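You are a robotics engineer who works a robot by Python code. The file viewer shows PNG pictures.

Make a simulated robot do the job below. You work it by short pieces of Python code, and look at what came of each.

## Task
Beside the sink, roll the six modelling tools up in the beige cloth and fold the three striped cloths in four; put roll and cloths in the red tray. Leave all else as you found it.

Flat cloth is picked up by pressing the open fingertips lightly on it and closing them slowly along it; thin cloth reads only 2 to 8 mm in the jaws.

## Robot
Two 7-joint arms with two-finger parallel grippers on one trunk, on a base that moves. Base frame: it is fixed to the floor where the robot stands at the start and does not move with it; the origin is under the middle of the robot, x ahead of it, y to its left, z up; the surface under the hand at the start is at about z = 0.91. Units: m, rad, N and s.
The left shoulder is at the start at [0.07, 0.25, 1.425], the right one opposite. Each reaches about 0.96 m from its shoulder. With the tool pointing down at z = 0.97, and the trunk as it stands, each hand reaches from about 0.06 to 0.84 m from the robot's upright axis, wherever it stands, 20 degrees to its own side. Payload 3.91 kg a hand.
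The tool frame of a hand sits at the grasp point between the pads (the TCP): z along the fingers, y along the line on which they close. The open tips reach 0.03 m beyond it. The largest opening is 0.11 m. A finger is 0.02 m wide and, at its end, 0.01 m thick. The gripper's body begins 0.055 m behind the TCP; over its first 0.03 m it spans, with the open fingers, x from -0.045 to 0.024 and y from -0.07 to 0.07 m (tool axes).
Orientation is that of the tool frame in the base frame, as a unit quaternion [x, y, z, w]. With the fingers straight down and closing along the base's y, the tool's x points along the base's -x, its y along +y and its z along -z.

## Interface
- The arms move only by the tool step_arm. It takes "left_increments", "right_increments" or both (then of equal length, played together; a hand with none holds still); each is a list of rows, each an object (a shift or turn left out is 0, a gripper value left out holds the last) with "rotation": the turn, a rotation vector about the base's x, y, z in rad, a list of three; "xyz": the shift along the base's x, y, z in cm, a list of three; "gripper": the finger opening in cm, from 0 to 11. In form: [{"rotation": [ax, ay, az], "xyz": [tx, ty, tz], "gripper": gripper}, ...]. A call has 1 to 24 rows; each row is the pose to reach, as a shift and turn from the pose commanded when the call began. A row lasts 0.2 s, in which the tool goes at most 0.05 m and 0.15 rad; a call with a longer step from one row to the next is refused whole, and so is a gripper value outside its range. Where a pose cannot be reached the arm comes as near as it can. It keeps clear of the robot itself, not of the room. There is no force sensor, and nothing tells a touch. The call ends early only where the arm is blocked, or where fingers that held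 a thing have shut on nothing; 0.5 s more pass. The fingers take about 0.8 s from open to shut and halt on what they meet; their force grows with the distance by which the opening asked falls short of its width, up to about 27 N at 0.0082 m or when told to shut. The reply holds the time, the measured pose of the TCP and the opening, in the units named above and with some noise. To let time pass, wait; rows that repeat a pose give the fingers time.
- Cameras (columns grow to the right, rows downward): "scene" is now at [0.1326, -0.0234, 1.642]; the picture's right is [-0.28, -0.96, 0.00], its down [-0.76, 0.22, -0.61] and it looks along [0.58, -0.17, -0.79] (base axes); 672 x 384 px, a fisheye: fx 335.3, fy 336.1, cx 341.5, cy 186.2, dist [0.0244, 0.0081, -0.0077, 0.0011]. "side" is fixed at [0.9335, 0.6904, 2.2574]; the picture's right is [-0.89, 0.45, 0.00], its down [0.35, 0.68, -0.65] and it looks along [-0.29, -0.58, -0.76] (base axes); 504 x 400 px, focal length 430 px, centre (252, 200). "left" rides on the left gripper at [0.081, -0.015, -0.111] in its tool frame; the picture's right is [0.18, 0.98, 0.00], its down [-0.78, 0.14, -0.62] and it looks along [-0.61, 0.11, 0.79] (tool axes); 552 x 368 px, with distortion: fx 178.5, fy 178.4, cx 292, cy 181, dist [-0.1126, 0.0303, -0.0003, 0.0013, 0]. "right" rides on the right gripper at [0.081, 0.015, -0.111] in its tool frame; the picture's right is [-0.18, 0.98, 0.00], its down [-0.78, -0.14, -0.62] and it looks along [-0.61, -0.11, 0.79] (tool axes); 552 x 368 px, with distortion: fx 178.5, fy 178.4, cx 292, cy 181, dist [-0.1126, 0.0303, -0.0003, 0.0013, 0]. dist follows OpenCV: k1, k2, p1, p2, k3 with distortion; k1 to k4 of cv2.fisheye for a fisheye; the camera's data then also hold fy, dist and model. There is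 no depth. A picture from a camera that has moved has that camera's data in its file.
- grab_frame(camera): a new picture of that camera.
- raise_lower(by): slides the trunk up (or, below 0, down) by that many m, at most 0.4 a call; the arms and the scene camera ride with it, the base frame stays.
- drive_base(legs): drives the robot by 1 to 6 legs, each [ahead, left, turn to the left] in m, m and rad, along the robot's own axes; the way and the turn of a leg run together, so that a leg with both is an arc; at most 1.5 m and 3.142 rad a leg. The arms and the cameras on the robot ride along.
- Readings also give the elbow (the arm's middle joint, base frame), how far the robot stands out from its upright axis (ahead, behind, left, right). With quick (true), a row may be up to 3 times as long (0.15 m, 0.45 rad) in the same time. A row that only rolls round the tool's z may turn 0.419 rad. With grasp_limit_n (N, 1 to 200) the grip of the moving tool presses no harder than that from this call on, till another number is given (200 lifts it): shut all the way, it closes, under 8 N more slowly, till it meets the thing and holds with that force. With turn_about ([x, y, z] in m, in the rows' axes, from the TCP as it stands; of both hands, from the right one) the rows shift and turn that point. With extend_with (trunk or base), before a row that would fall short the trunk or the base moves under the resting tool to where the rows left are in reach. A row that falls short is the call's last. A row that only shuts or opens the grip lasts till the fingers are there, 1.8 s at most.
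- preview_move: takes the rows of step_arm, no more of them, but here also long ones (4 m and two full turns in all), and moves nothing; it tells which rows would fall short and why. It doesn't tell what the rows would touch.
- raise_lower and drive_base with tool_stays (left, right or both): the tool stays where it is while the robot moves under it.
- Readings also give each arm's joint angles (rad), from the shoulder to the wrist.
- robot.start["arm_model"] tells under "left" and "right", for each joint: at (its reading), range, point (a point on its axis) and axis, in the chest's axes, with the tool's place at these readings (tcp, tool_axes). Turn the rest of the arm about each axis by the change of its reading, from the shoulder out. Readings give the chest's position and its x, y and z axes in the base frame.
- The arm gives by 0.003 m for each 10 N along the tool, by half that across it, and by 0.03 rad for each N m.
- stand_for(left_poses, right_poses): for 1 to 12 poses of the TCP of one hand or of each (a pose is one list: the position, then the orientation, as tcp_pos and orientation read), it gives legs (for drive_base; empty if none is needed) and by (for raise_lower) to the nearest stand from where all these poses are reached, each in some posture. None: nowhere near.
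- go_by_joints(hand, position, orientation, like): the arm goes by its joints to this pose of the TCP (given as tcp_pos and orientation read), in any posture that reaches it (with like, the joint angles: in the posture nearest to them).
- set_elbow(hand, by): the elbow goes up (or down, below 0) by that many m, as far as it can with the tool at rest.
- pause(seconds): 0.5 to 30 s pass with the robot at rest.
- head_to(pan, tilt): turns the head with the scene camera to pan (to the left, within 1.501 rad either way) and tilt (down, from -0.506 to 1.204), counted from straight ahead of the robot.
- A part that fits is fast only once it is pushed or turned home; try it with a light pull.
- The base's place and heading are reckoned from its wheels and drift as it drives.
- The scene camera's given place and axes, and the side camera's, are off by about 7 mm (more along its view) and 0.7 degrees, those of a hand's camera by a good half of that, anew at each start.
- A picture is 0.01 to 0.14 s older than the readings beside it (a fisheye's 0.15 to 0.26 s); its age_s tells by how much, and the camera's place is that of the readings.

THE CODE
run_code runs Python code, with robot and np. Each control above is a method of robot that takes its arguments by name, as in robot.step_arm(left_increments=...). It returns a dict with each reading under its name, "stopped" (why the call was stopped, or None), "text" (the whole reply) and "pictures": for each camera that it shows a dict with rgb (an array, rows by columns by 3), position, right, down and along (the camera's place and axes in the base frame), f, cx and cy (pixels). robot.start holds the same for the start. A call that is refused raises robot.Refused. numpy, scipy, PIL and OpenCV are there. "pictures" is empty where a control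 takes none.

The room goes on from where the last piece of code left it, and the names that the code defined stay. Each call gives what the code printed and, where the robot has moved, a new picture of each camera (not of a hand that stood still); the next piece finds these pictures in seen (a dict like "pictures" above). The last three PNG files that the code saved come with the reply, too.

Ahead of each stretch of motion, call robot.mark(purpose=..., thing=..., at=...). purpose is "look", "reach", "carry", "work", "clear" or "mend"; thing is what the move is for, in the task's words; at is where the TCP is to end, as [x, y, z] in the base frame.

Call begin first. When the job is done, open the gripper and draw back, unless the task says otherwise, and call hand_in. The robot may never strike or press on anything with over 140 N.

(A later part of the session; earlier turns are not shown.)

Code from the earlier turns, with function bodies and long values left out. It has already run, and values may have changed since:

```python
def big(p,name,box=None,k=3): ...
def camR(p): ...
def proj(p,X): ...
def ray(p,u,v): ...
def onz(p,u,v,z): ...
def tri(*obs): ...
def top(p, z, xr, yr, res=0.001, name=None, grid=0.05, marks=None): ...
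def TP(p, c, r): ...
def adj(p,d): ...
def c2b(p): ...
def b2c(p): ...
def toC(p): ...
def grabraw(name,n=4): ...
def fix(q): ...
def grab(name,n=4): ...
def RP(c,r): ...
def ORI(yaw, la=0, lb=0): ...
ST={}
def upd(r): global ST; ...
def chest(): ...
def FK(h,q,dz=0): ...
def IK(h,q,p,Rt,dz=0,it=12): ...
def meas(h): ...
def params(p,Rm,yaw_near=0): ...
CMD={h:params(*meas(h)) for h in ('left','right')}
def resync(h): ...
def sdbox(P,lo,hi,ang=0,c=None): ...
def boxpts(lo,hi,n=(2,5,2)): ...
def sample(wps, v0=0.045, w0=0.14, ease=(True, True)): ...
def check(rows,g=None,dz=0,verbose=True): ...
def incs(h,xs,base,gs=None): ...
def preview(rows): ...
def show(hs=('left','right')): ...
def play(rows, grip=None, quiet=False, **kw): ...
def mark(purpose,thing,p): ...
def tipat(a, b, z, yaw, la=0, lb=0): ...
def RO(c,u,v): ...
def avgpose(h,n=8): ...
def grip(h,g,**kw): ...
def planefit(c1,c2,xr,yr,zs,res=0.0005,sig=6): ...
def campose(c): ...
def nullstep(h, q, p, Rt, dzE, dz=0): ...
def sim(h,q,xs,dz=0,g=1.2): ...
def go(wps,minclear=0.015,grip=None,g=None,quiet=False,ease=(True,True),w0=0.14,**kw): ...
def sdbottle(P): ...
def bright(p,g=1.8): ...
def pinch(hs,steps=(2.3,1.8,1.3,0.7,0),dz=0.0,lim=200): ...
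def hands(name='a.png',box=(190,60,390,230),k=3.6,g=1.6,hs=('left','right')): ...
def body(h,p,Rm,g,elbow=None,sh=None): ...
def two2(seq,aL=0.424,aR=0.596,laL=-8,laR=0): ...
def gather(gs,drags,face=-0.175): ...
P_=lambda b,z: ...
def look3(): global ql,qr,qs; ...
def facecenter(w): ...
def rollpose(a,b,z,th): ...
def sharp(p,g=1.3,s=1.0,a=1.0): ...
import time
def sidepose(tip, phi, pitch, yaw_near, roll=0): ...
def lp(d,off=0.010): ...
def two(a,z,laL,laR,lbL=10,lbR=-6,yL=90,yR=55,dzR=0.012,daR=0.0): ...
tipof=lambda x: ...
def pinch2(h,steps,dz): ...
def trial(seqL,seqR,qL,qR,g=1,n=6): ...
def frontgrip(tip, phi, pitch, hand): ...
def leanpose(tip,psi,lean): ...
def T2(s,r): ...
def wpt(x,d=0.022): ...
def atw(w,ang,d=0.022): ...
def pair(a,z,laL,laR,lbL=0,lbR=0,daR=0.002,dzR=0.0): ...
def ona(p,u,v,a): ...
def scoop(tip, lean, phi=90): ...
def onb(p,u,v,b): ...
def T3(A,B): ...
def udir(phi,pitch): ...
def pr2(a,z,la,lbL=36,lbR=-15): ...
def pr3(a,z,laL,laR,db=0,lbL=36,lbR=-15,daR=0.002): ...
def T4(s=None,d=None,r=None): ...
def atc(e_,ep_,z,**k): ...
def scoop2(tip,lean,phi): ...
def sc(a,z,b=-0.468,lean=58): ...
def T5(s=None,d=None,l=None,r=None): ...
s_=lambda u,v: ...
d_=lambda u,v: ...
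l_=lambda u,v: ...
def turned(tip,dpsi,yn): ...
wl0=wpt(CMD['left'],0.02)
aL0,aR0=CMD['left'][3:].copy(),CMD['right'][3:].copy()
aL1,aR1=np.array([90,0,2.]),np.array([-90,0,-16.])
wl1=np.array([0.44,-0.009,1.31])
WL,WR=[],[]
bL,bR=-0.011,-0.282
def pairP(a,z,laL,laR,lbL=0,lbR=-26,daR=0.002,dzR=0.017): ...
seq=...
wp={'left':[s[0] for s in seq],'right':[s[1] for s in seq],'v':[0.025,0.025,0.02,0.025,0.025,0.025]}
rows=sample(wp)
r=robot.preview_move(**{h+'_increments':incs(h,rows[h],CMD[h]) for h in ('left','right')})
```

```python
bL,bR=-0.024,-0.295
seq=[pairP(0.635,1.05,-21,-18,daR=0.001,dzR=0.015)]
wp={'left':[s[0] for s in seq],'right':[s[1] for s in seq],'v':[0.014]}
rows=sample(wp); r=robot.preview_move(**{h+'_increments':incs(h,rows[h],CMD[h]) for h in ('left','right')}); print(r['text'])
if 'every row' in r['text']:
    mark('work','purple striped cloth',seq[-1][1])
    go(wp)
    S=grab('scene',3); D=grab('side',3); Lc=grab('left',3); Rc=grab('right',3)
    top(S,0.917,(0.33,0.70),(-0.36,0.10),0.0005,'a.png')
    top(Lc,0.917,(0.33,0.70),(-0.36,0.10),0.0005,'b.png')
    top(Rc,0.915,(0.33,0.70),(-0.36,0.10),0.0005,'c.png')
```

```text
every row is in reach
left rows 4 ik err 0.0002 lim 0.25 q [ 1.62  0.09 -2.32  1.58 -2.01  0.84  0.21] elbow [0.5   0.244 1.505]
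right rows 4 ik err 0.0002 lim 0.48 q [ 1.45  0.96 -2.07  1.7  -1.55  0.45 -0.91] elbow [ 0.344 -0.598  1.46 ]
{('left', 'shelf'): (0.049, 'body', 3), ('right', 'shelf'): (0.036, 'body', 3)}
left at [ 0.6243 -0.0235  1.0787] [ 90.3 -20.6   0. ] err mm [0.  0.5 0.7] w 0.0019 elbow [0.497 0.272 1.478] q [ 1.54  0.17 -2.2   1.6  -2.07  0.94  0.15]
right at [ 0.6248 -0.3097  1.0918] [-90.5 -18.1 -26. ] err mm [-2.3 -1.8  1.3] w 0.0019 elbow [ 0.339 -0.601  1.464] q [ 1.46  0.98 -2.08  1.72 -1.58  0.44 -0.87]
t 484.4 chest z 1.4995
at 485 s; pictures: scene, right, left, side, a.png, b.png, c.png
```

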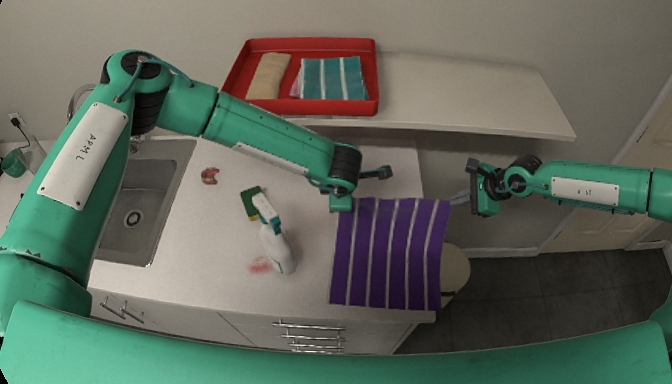

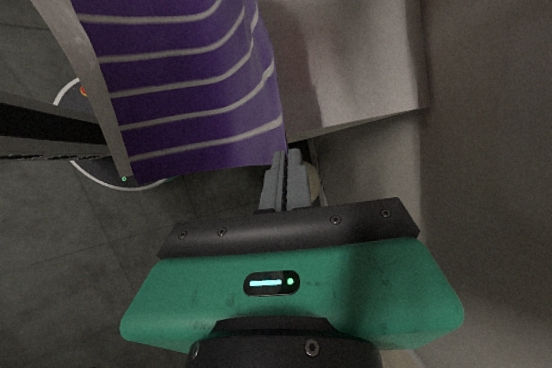

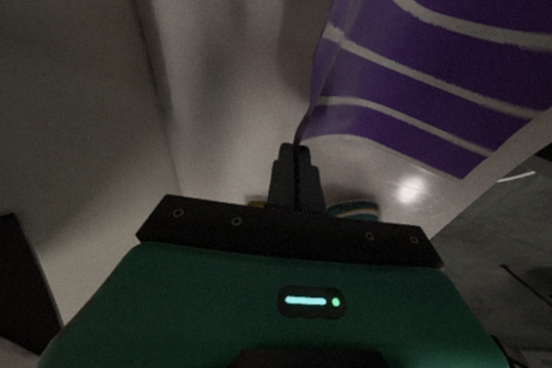

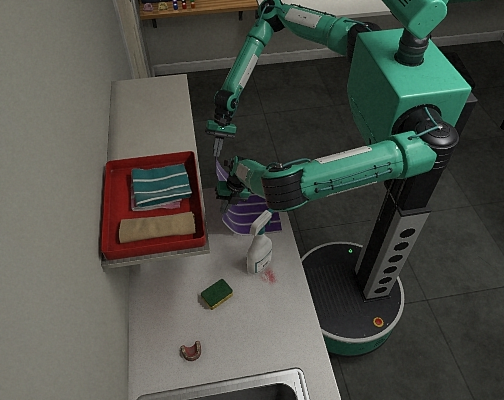

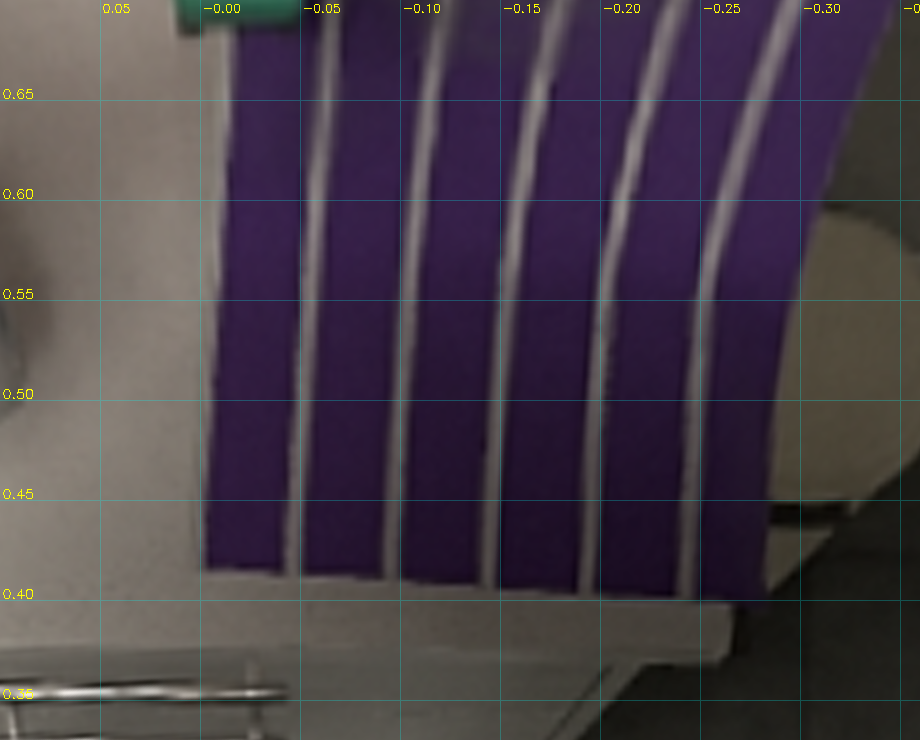

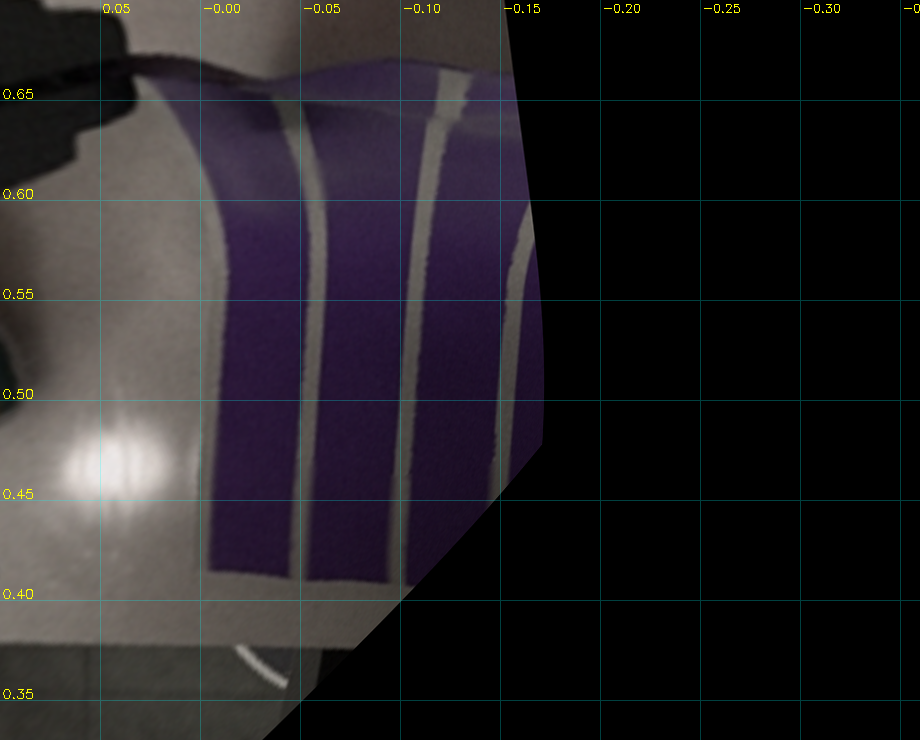

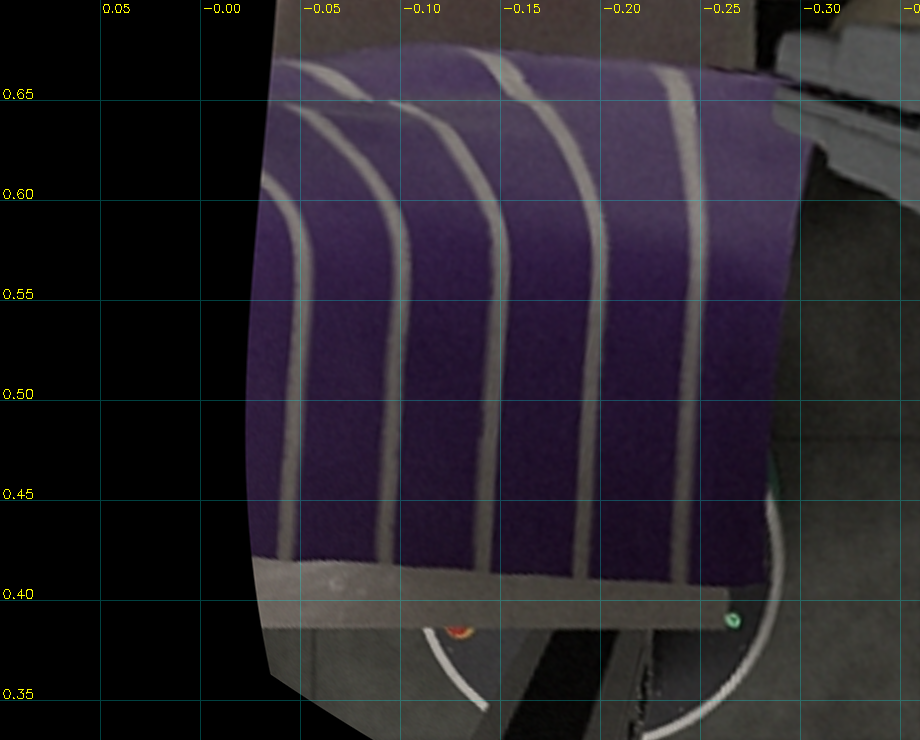

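```python
spec=[(0.612,1.038,-21,-18,-0.001,0.015,-0.012),(0.555,1.033,-22,-19,-0.008,0.014,-0.009),(0.505,1.008,-23,-20,-0.014,0.011,-0.005),(0.465,0.972,-25,-21,-0.018,0.006,-0.002),(0.439,0.935,-26,-22,-0.020,0.0,0.0)]
seq=[(tipat(a,-0.011+db,z,90,laL,0),tipat(a+da,-0.280+db,z+dz,-90,laR,-24)) for a,z,laL,laR,da,dz,db in spec]
wp={'left':[s[0] for s in seq],'right':[s[1] for s in seq],'v':[0.02]*5}
rows=sample(wp); check(rows); r=robot.preview_move(**{h+'_increments':incs(h,rows[h],CMD[h]) for h in ('left','right')}); print(r['text'])
if 'every row' in r['text']:
    mark('work','purple striped cloth',seq[-1][1])
    go(wp)
    S=grab('scene',3); D=grab('side',3); Lc=grab('left',3); Rc=grab('right',3)
    top(S,0.917,(0.33,0.62),(-0.36,0.10),0.0005,'a.png')
    hands('c.png',box=(170,20,410,220),k=3.2,g=1.9)
```

```text
left rows 15 ik err 0.0001 lim 0.21 q [ 1.23  0.12 -2.34  1.85 -2.66  1.22  0.7 ] elbow [0.472 0.256 1.355]
right rows 15 ik err 0.0000 lim 0.05 q [ 0.52  1.13 -1.53  1.99 -2.82  0.47 -0.16] elbow [ 0.199 -0.634  1.337]
{('right', 'shelf'): (0.045, 'body', 0)}
every row is in reach
left rows 15 ik err 0.0001 lim 0.21 q [ 1.23  0.12 -2.34  1.85 -2.66  1.22  0.7 ] elbow [0.472 0.256 1.355]
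right rows 15 ik err 0.0000 lim 0.05 q [ 0.52  1.13 -1.53  1.99 -2.82  0.47 -0.16] elbow [ 0.199 -0.634  1.337]
{('right', 'shelf'): (0.045, 'body', 0)}
left at [ 0.4258 -0.0103  0.9635] [ 89.9 -25.8   0. ] err mm [-0.   0.7  1.5] w 0.0019 elbow [0.474 0.253 1.361] q [ 1.25  0.11 -2.37  1.86 -2.65  1.22  0.73]
right at [ 0.4056 -0.2934  0.9616] [-90.5 -22.2 -24. ] err mm [-2.5 -1.4  1.3] w 0.0019 elbow [ 0.202 -0.635  1.344] q [ 0.56  1.14 -1.58  2.   -2.88  0.46 -0.08]
t 489.0 chest z 1.5004
at 489 s; pictures: scene, right, left, side, a.png, c.png
```

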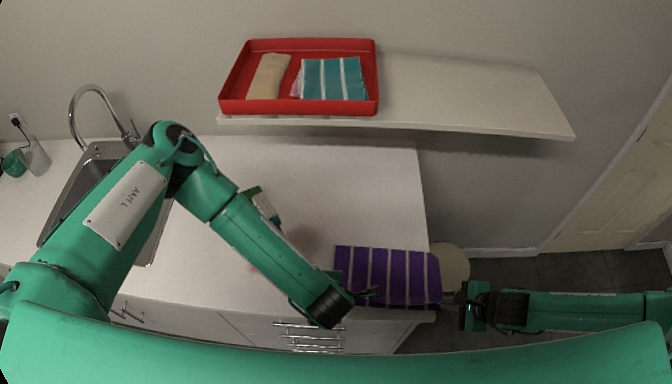

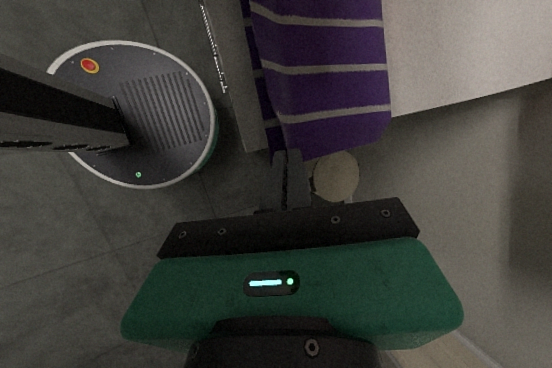

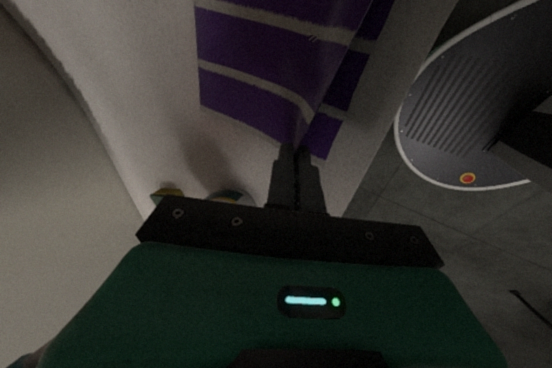

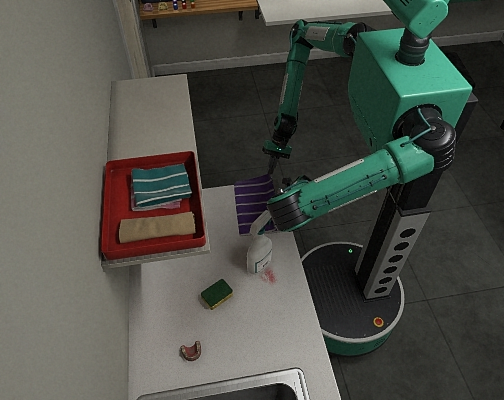

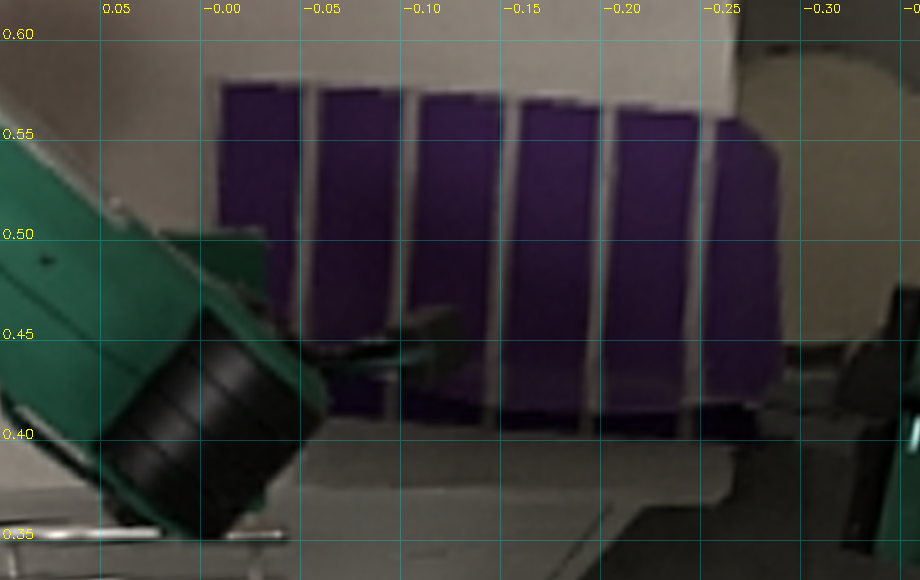

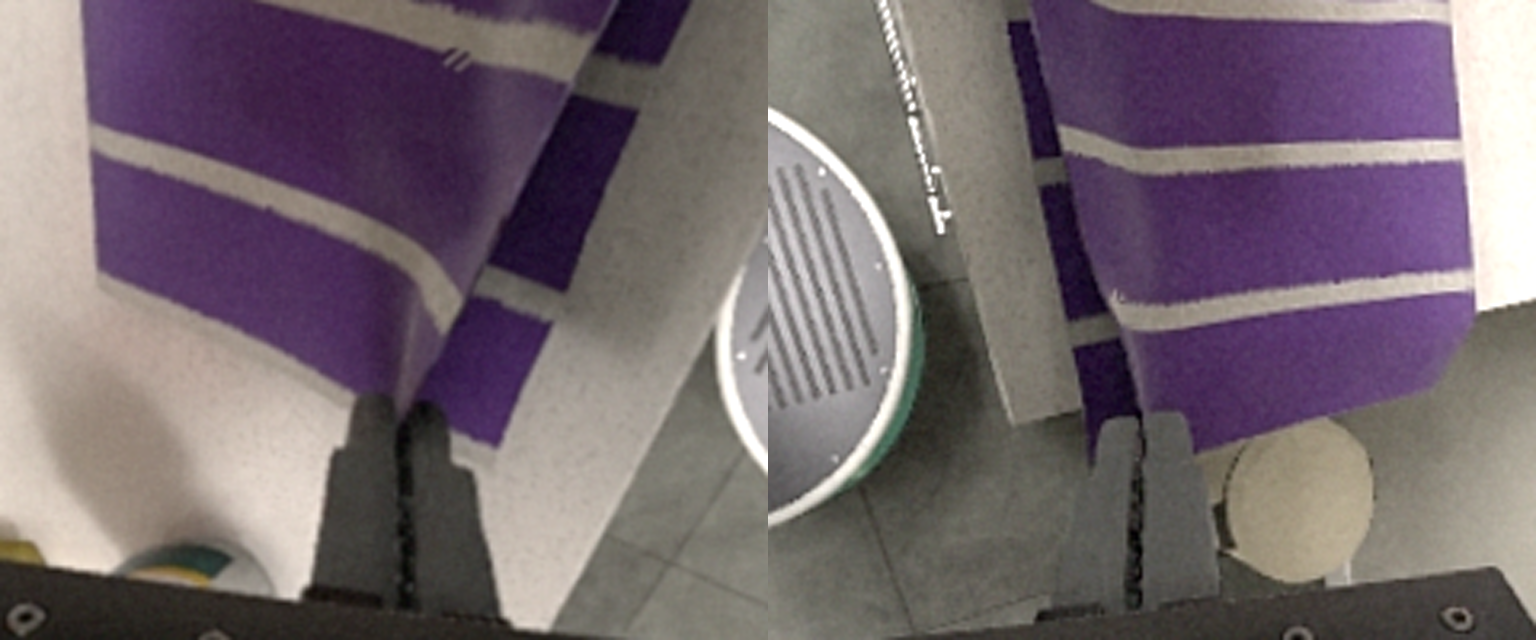

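```python
L1=tipat(0.436,-0.011,0.937,90,-26,0); R1=tipat(0.416,-0.280,0.937,-90.5,-21,-24)
c0={h:CMD[h].copy() for h in CMD}
ra={h:np.array([CMD[h]+(P-CMD[h])*f for f in (0.34,0.67,1)]) for h,P in (('left',L1),('right',R1))}
CMD['left'],CMD['right']=L1,R1
P=scoop((0.425,-0.312,0.906),82)
WR=[tipat(0.412,-0.295,0.975,-98,-16,-26),tipat(0.415,-0.325,0.975,-135,-7,-42),tipat(0.42,-0.332,0.935,-165,-2,-65),P]
Lw=sidepose((0.49,-0.02,1.38),-86,32,100)
WL=[tipat(0.42,-0.011,0.985,90,-23,0),tipat(0.41,-0.015,1.11,91,-15,3),tipat(0.44,-0.025,1.27,92,-9,30),Lw]
rb=sample({'left':WL,'right':WR,'v':[0.025,0.04,0.04,0.035]})
CMD.update(c0)
rows={h:np.vstack([ra[h],rb[h]]) for h in ('left','right')}; rows['k']=np.arange(len(rows['left']))
res=check(rows,g=4.5); r=robot.preview_move(**{h+'_increments':incs(h,rows[h],CMD[h]) for h in ('left','right')}) if len(rows['k'])<=24 else preview(rows); print(r['text'][:200],len(rows['k']))
if 'every row' in r['text']:
    mark('clear','purple striped cloth',P)
    play(rows,grip={'left':{0:4.6},'right':{0:4.5,10:6.2}})
    S=grab('scene',3); D=grab('side',3); Rc=grab('right',4)
    top(S,0.917,(0.33,0.62),(-0.36,0.10),0.0005,'b.png')
    big(sharp(S,1.6),'a.png',(400,240,500,340),9)
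    big(sharp(Rc,2.0),'c.png',(240,70,350,190),9)
```

```text
left rows 21 ik err 0.0001 lim 0.17 q [ 1.71  0.88 -1.74  2.21 -1.2   0.49 -0.4 ] elbow [0.364 0.517 1.534]
right rows 21 ik err 0.0160 lim 0.00 q [ 0.81  0.78 -2.19  1.   -2.75 -1.33  1.88] elbow [ 0.309 -0.55   1.288]
{}
every row is in reach 21
left at [0.4879 0.0062 1.3962] [94.3 -4.  58.1] err mm [-0.3  0.8  0.3] w 0.0456 elbow [0.364 0.521 1.517] q [ 1.63  0.9  -1.66  2.23 -1.27  0.53 -0.34]
right at [ 0.4228 -0.3432  0.9112] [-180.2    0.3  -81.7] err mm [-2.2 -1.5  1. ] w 0.0619 elbow [ 0.218 -0.567  1.249] q [ 0.41  0.85 -1.36  1.01 -0.22  1.3  -0.96]
t 494.3 chest z 1.5022
at 494 s; pictures: scene, right, left, side, b.png, a.png, c.png
```

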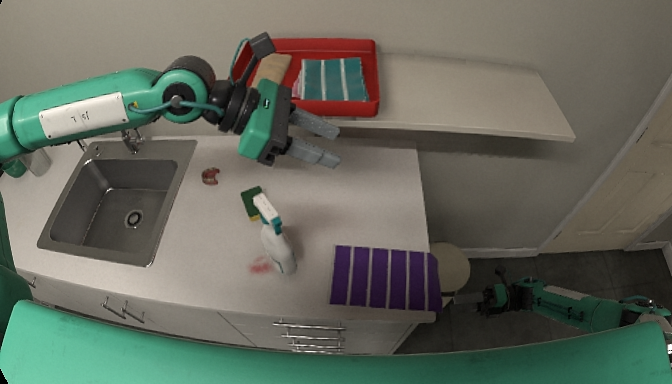

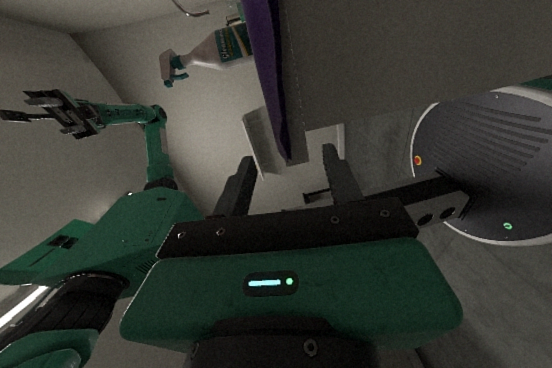

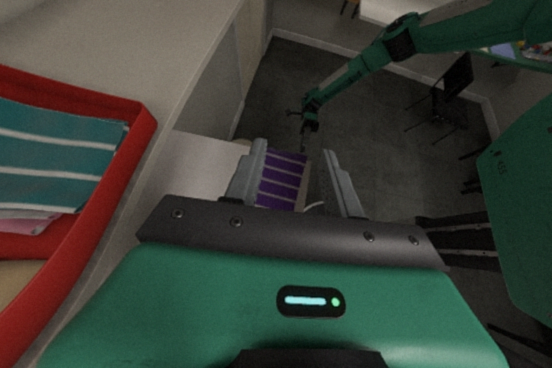

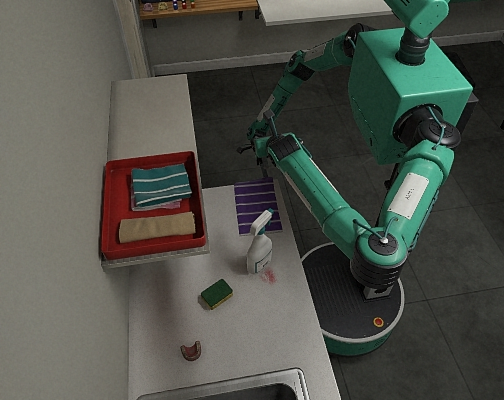

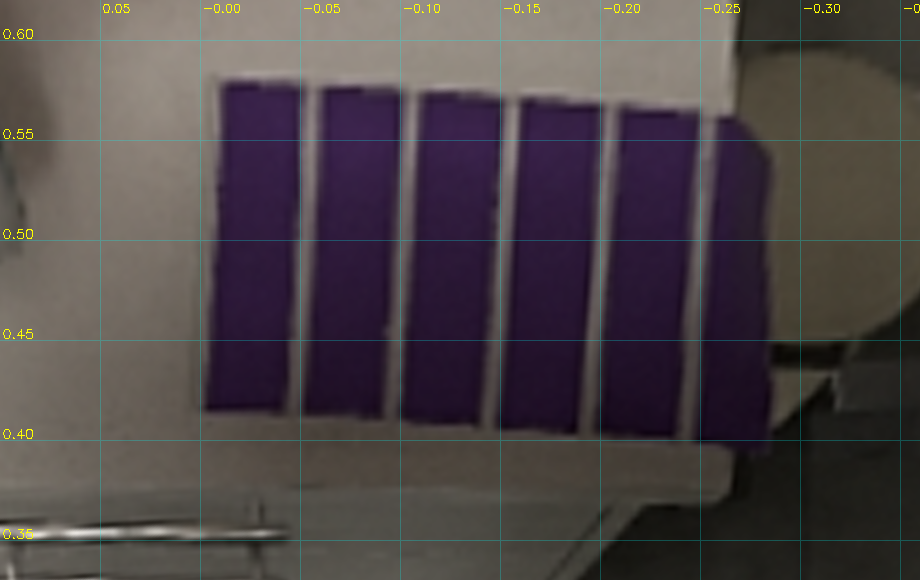

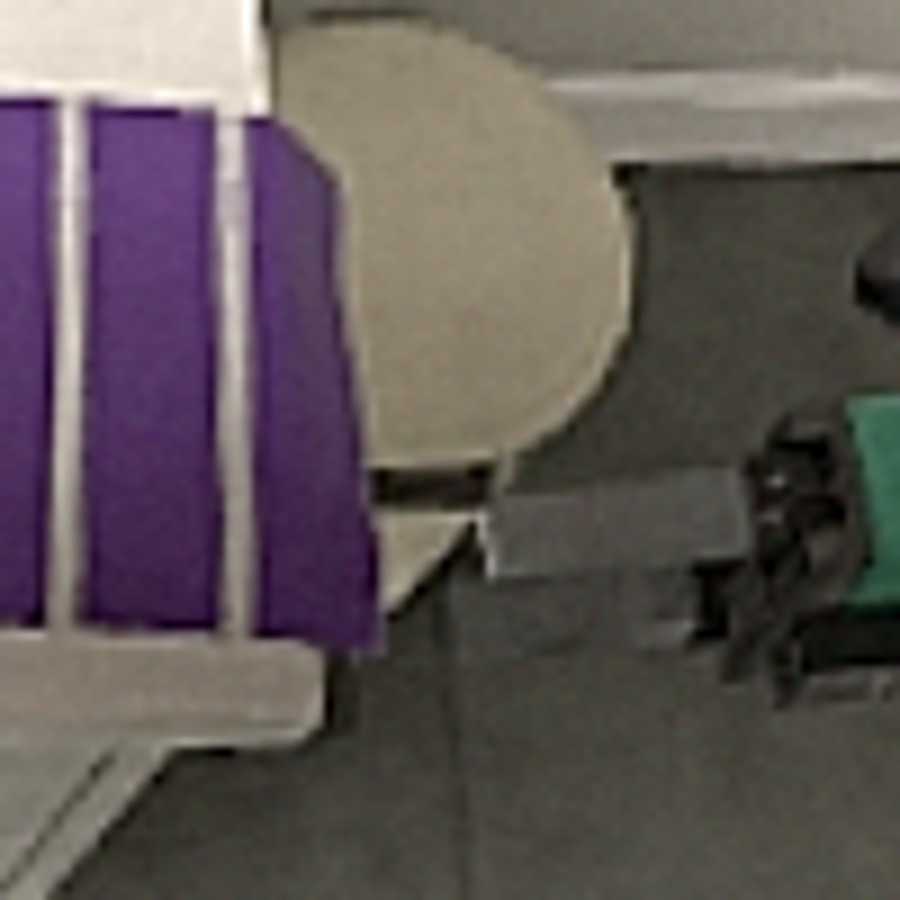

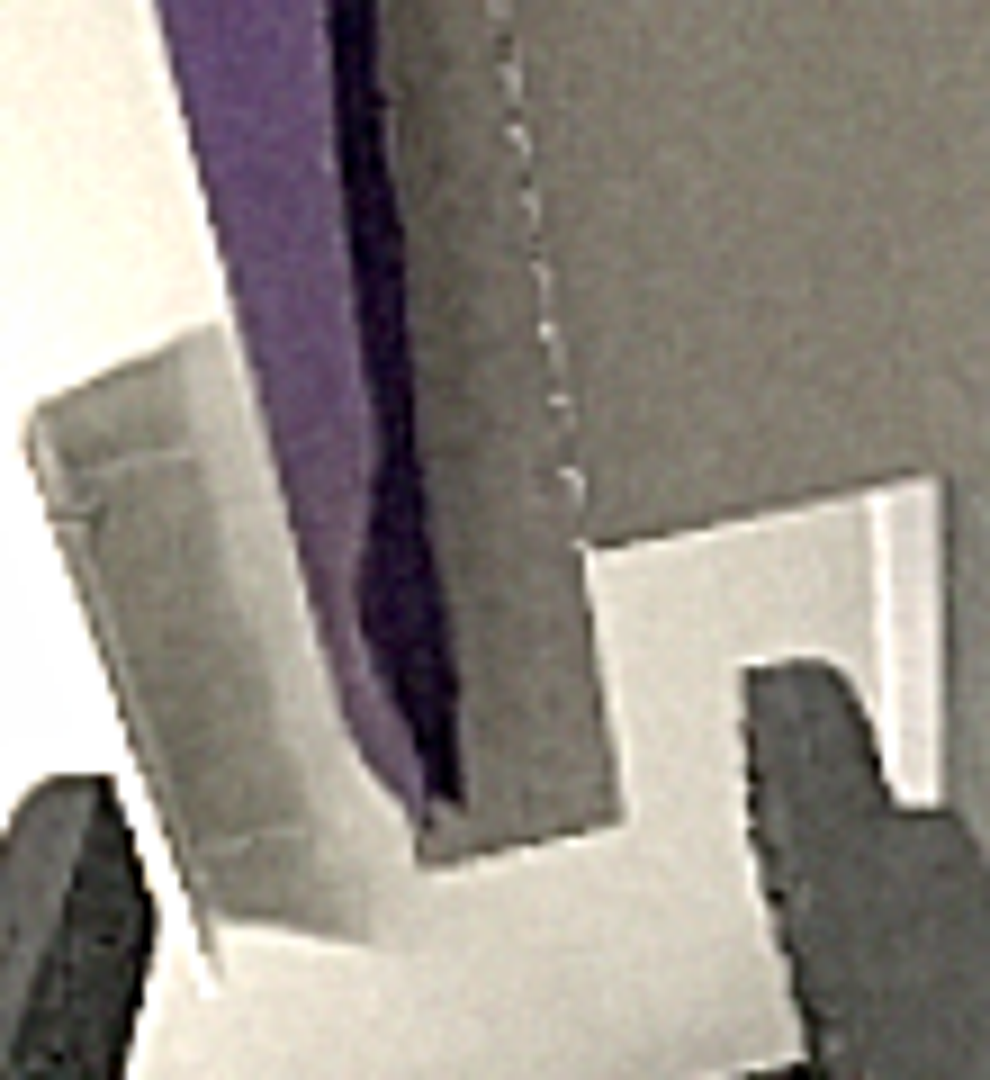

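```python
X,e=tri((S,442.2,312.8-3.0),(Rc,287.8+1.3,162.4+1.3)); print('top corner',X,e)
print('counter corner',tri((S,436.1,319.4-3),(Rc,240+420/9+1.3,70+870/9+1.3)))
print('bottom',ona(Rc,291.7+1.3,159.8+1.3,X[0]+0.001).round(4))
da=X[0]-0.400; print(da)
P0=scoop((0.433+da,-0.298,0.909),90); P1=scoop((0.438+da,-0.277,0.9105),96)
ra=sample({'right':[P0,P1],'v':[0.02,0.015]},ease=(True,False))
spec=[(0.440,-0.2715,0.9115,6.2),(0.441,-0.270,0.912,4.8),(0.437,-0.2692,0.9125,3.8),(0.430,-0.2685,0.9125,2.9),(0.423,-0.268,0.9125,2.1),(0.418,-0.2675,0.9125,1.5),(0.416,-0.267,0.9125,1.5)]
n0=len(ra['k'])
rows={'right':np.vstack([ra['right'],[scoop((s[0]+da,s[1],s[2]),96) for s in spec]])}; rows['k']=np.arange(len(rows['right']))
r=robot.preview_move(right_increments=incs('right',rows['right'],CMD['right'])); print(r['text'][:200])
if 'every row' in r['text'] and abs(da)<0.012:
    mark('reach','purple striped cloth',rows['right'][-1])
    play(rows,grip={'right':{n0+i:s[3] for i,s in enumerate(spec) if i>0}})
    Rc=grab('right',4); big(sharp(Rc,2.0),'b.png',(220,60,380,220),6)
    S=grab('scene',3); big(sharp(S,1.6),'a.png',(400,240,500,340),9)
```

```text
top corner [ 0.4026 -0.2875  0.9081] [0.0005, 0.0005]
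counter corner (array([ 0.3852, -0.2689,  0.9105]), [0.0008, 0.0008])
bottom [ 0.4036 -0.2847  0.9033]
0.002599999999999991
every row is in reach
right at [ 0.4169 -0.2984  0.9105] [-180.     0.4  -95.8] err mm [-1.7 -1.6  1.1] w 0.0151 elbow [ 0.222 -0.526  1.207] q [ 0.37  0.71 -1.33  0.89 -0.13  1.5  -1.02]
t 496.8 chest z 1.4987
at 497 s; pictures: scene, right, side, b.png, a.png
```

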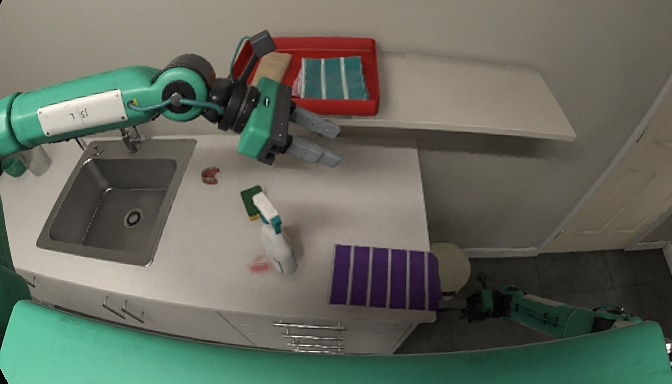

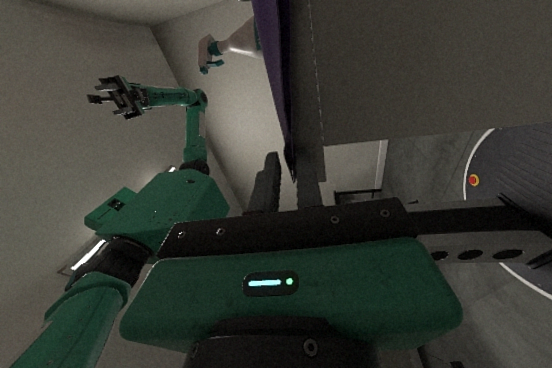

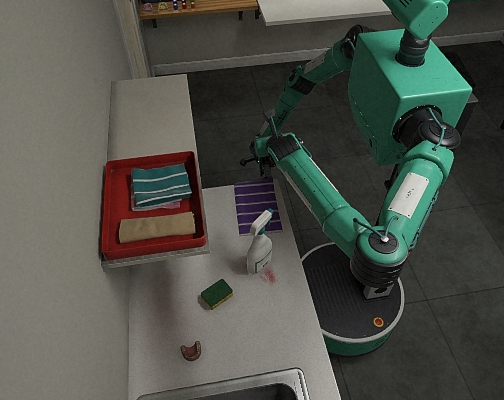

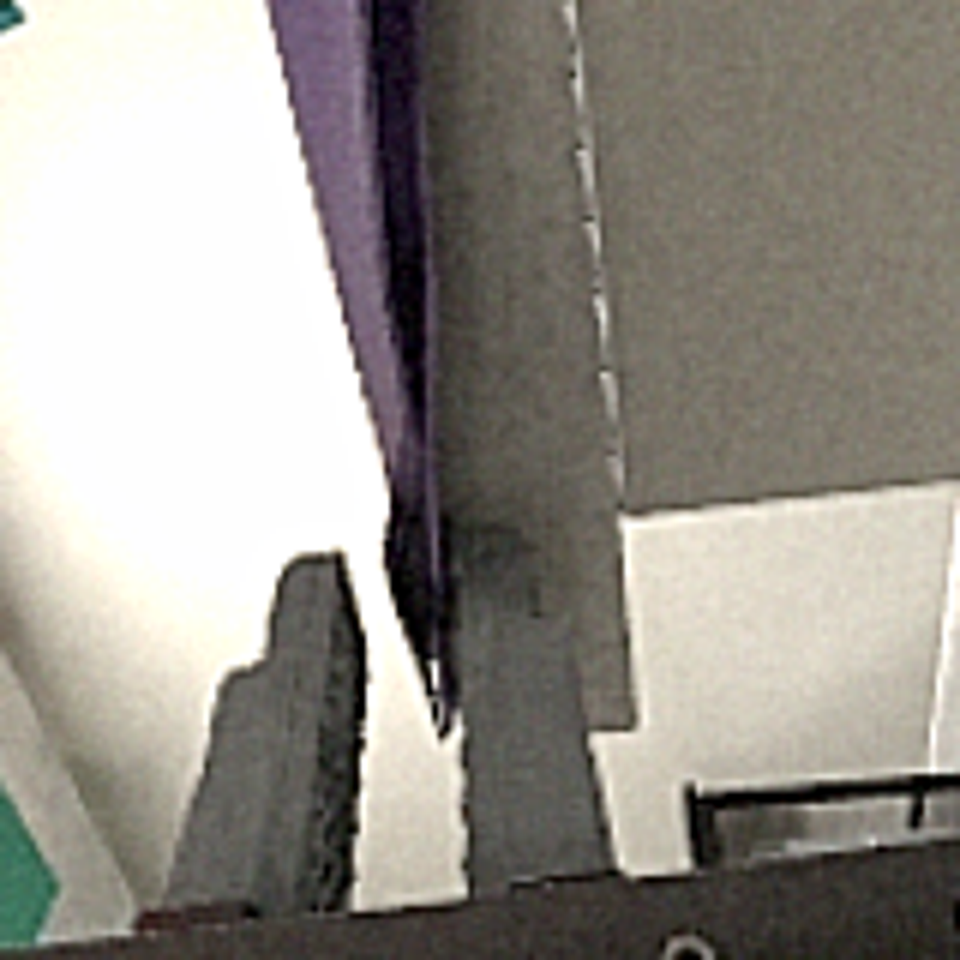

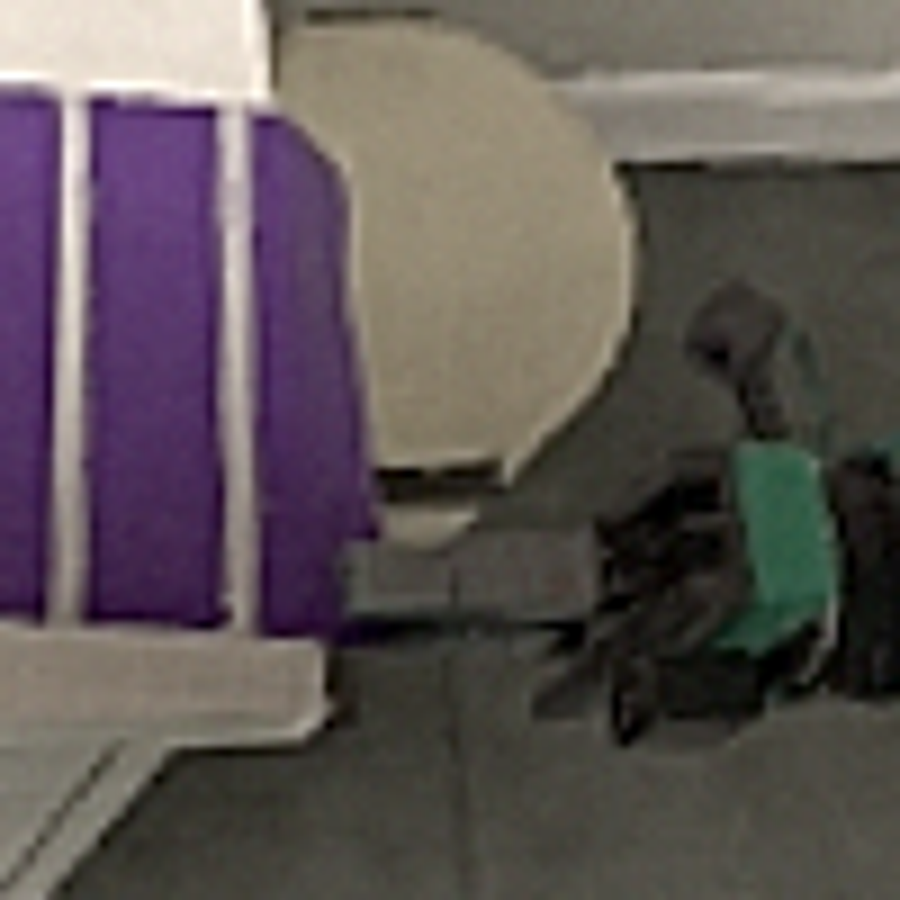

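```python
grip('right',0)
WR=[tipat(0.419,-0.265,0.95,-180,0,-86),tipat(0.43,-0.235,1.06,-165,0,-56),tipat(0.46,-0.195,1.19,-125,-2,-24),tipat(0.51,-0.19,1.31,-75,-8,0),tipat(0.55,-0.19,1.41,-26,-18.3,8.5)]
wp={'right':WR,'v':[0.025,0.035,0.035,0.03,0.025]}
rows=sample(wp,w0=0.145); check(rows); r=preview(rows)
if 'every row' in r['text'] and 0.0024<ST['right_width']<0.005:
    mark('carry','purple striped cloth',WR[-1])
    go(wp,w0=0.145)
    time.sleep(2.2)
    S=grab('scene',2); D=grab('side',2); Lc=grab('left',3)
    big(sharp(S),'a.png',(330,60,510,270),5)
    big(sharp(D),'b.png',(200,60,320,210),6)
    hands('c.png',box=(170,0,410,220),k=3.2,g=1.7)
```

```text
grip [0.0026] None
right rows 27 ik err 0.0001 lim 0.25 q [ 1.95  0.7  -1.66  2.11 -1.58  1.65 -1.3 ] elbow [ 0.4   -0.52   1.616]
{}
every row is in reach
right rows 27 ik err 0.0001 lim 0.25 q [ 1.95  0.7  -1.66  2.11 -1.58  1.65 -1.3 ] elbow [ 0.4   -0.52   1.616]
{}
right at [ 0.5391 -0.1864  1.4393] [-26.1 -18.5   8.3] err mm [-1.5 -0.8  1.1] w 0.0026 elbow [ 0.401 -0.523  1.61 ] q [ 1.93  0.71 -1.62  2.14 -1.59  1.67 -1.28]
t 505.0 chest z 1.4997
at 508 s; pictures: scene, right, side, a.png, b.png, c.png
```

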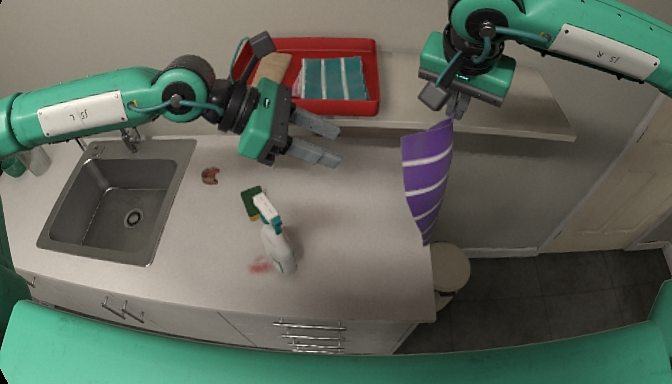

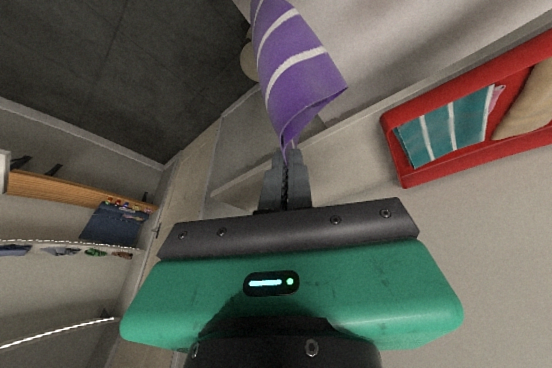

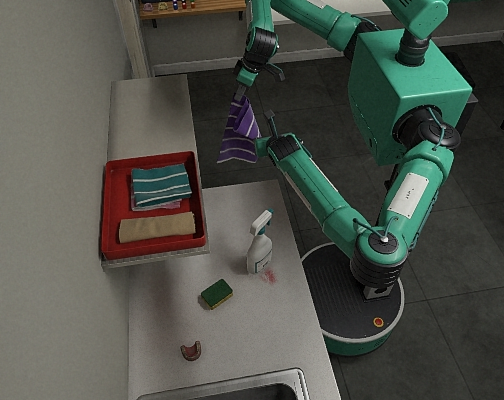

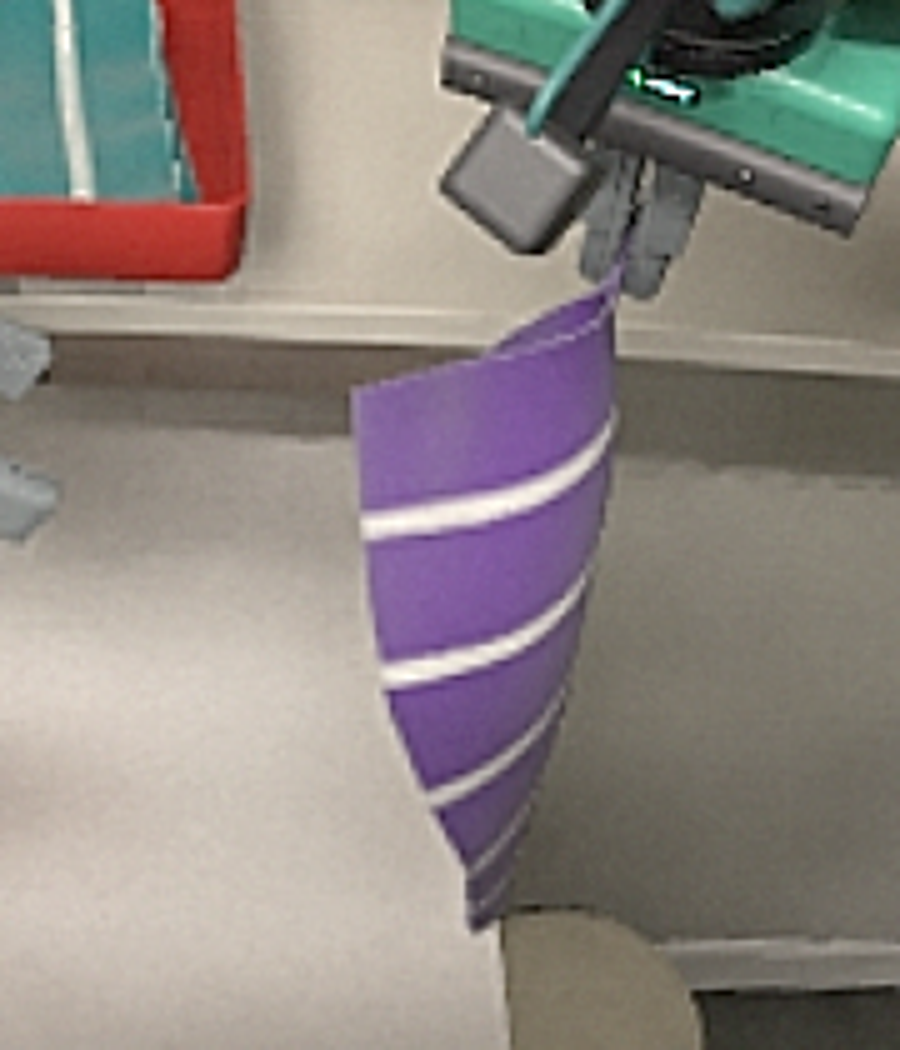

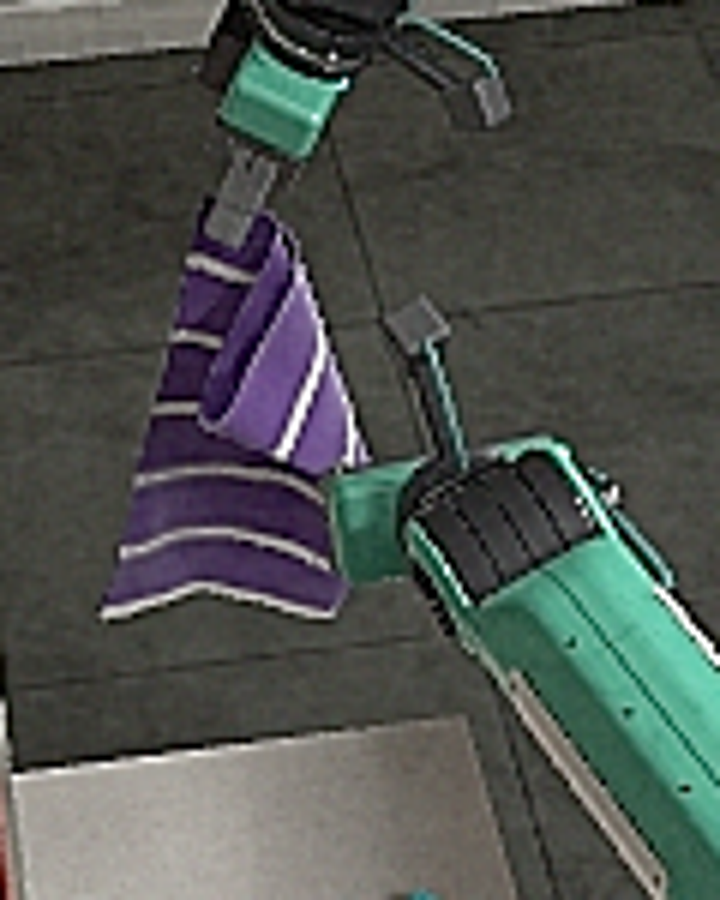

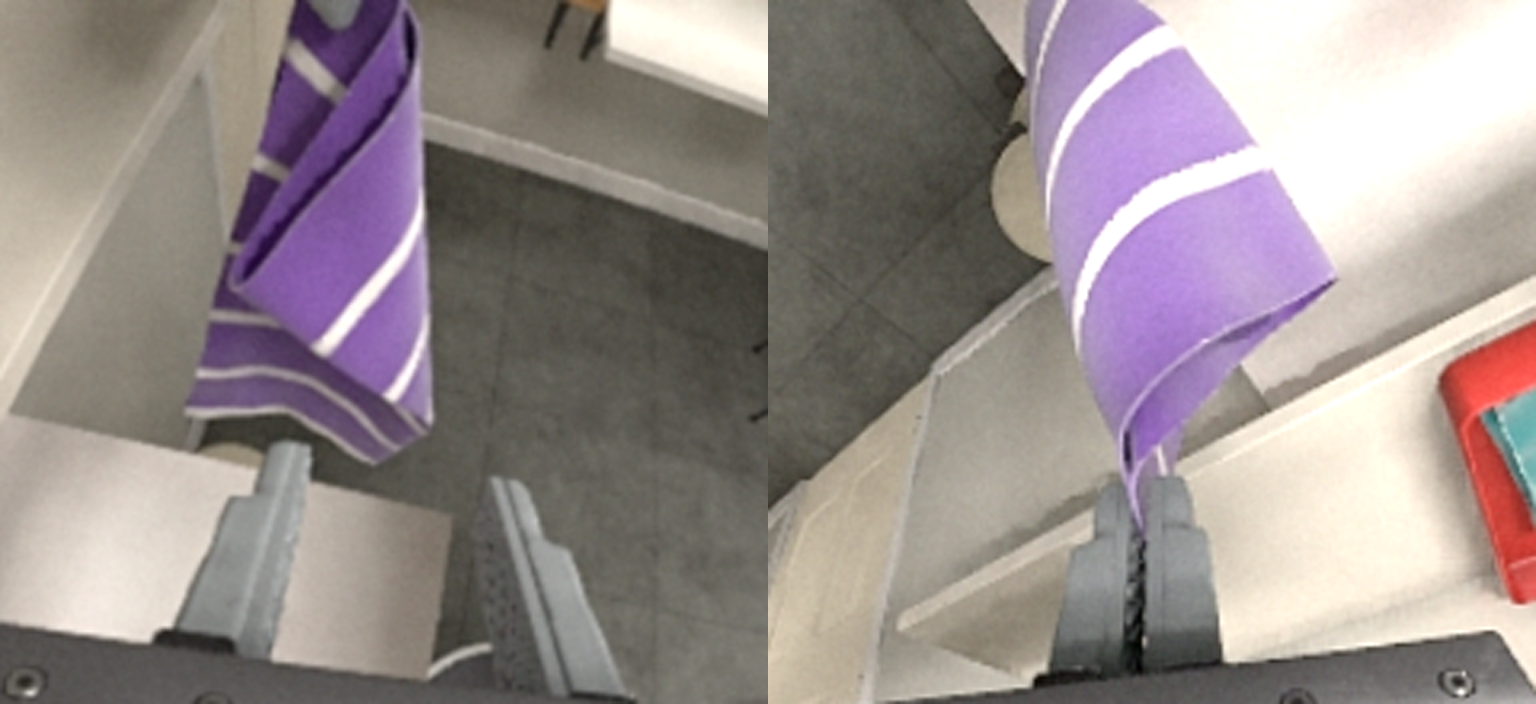

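```python
time.sleep(1.5)
S=grab('scene',2); D=grab('side',2); Lc=grab('left',3); Rc=grab('right',3)
big(sharp(S),'a.png',(385,105,475,215),9)
big(sharp(Lc,1.5),'b.png',(215,0,325,150),7)
big(sharp(Rc,1.5),'c.png',(245,0,365,160),6)
oS=np.array([1.5,3.0])
print('corner',T5((400.4,137.6),None,(243.8,89.7),(347.2,86.9)))
print('s1',T5((402.5,165.3),None,(269.4,109.7),(327,50)))
print('s2',T5((406.6,195),None,(291.5,124.5),(299,12)))
```

```text
corner (array([ 0.568 , -0.119 ,  1.3365]), [0.0012, 0.001, 0.0002])
s1 (array([ 0.5335, -0.1221,  1.3067]), [0.0018, 0.0005, 0.0022])
s2 (array([ 0.4964, -0.1302,  1.2742]), [0.0023, 0.0006, 0.0028])
at 508 s; pictures: a.png, b.png, c.png
```

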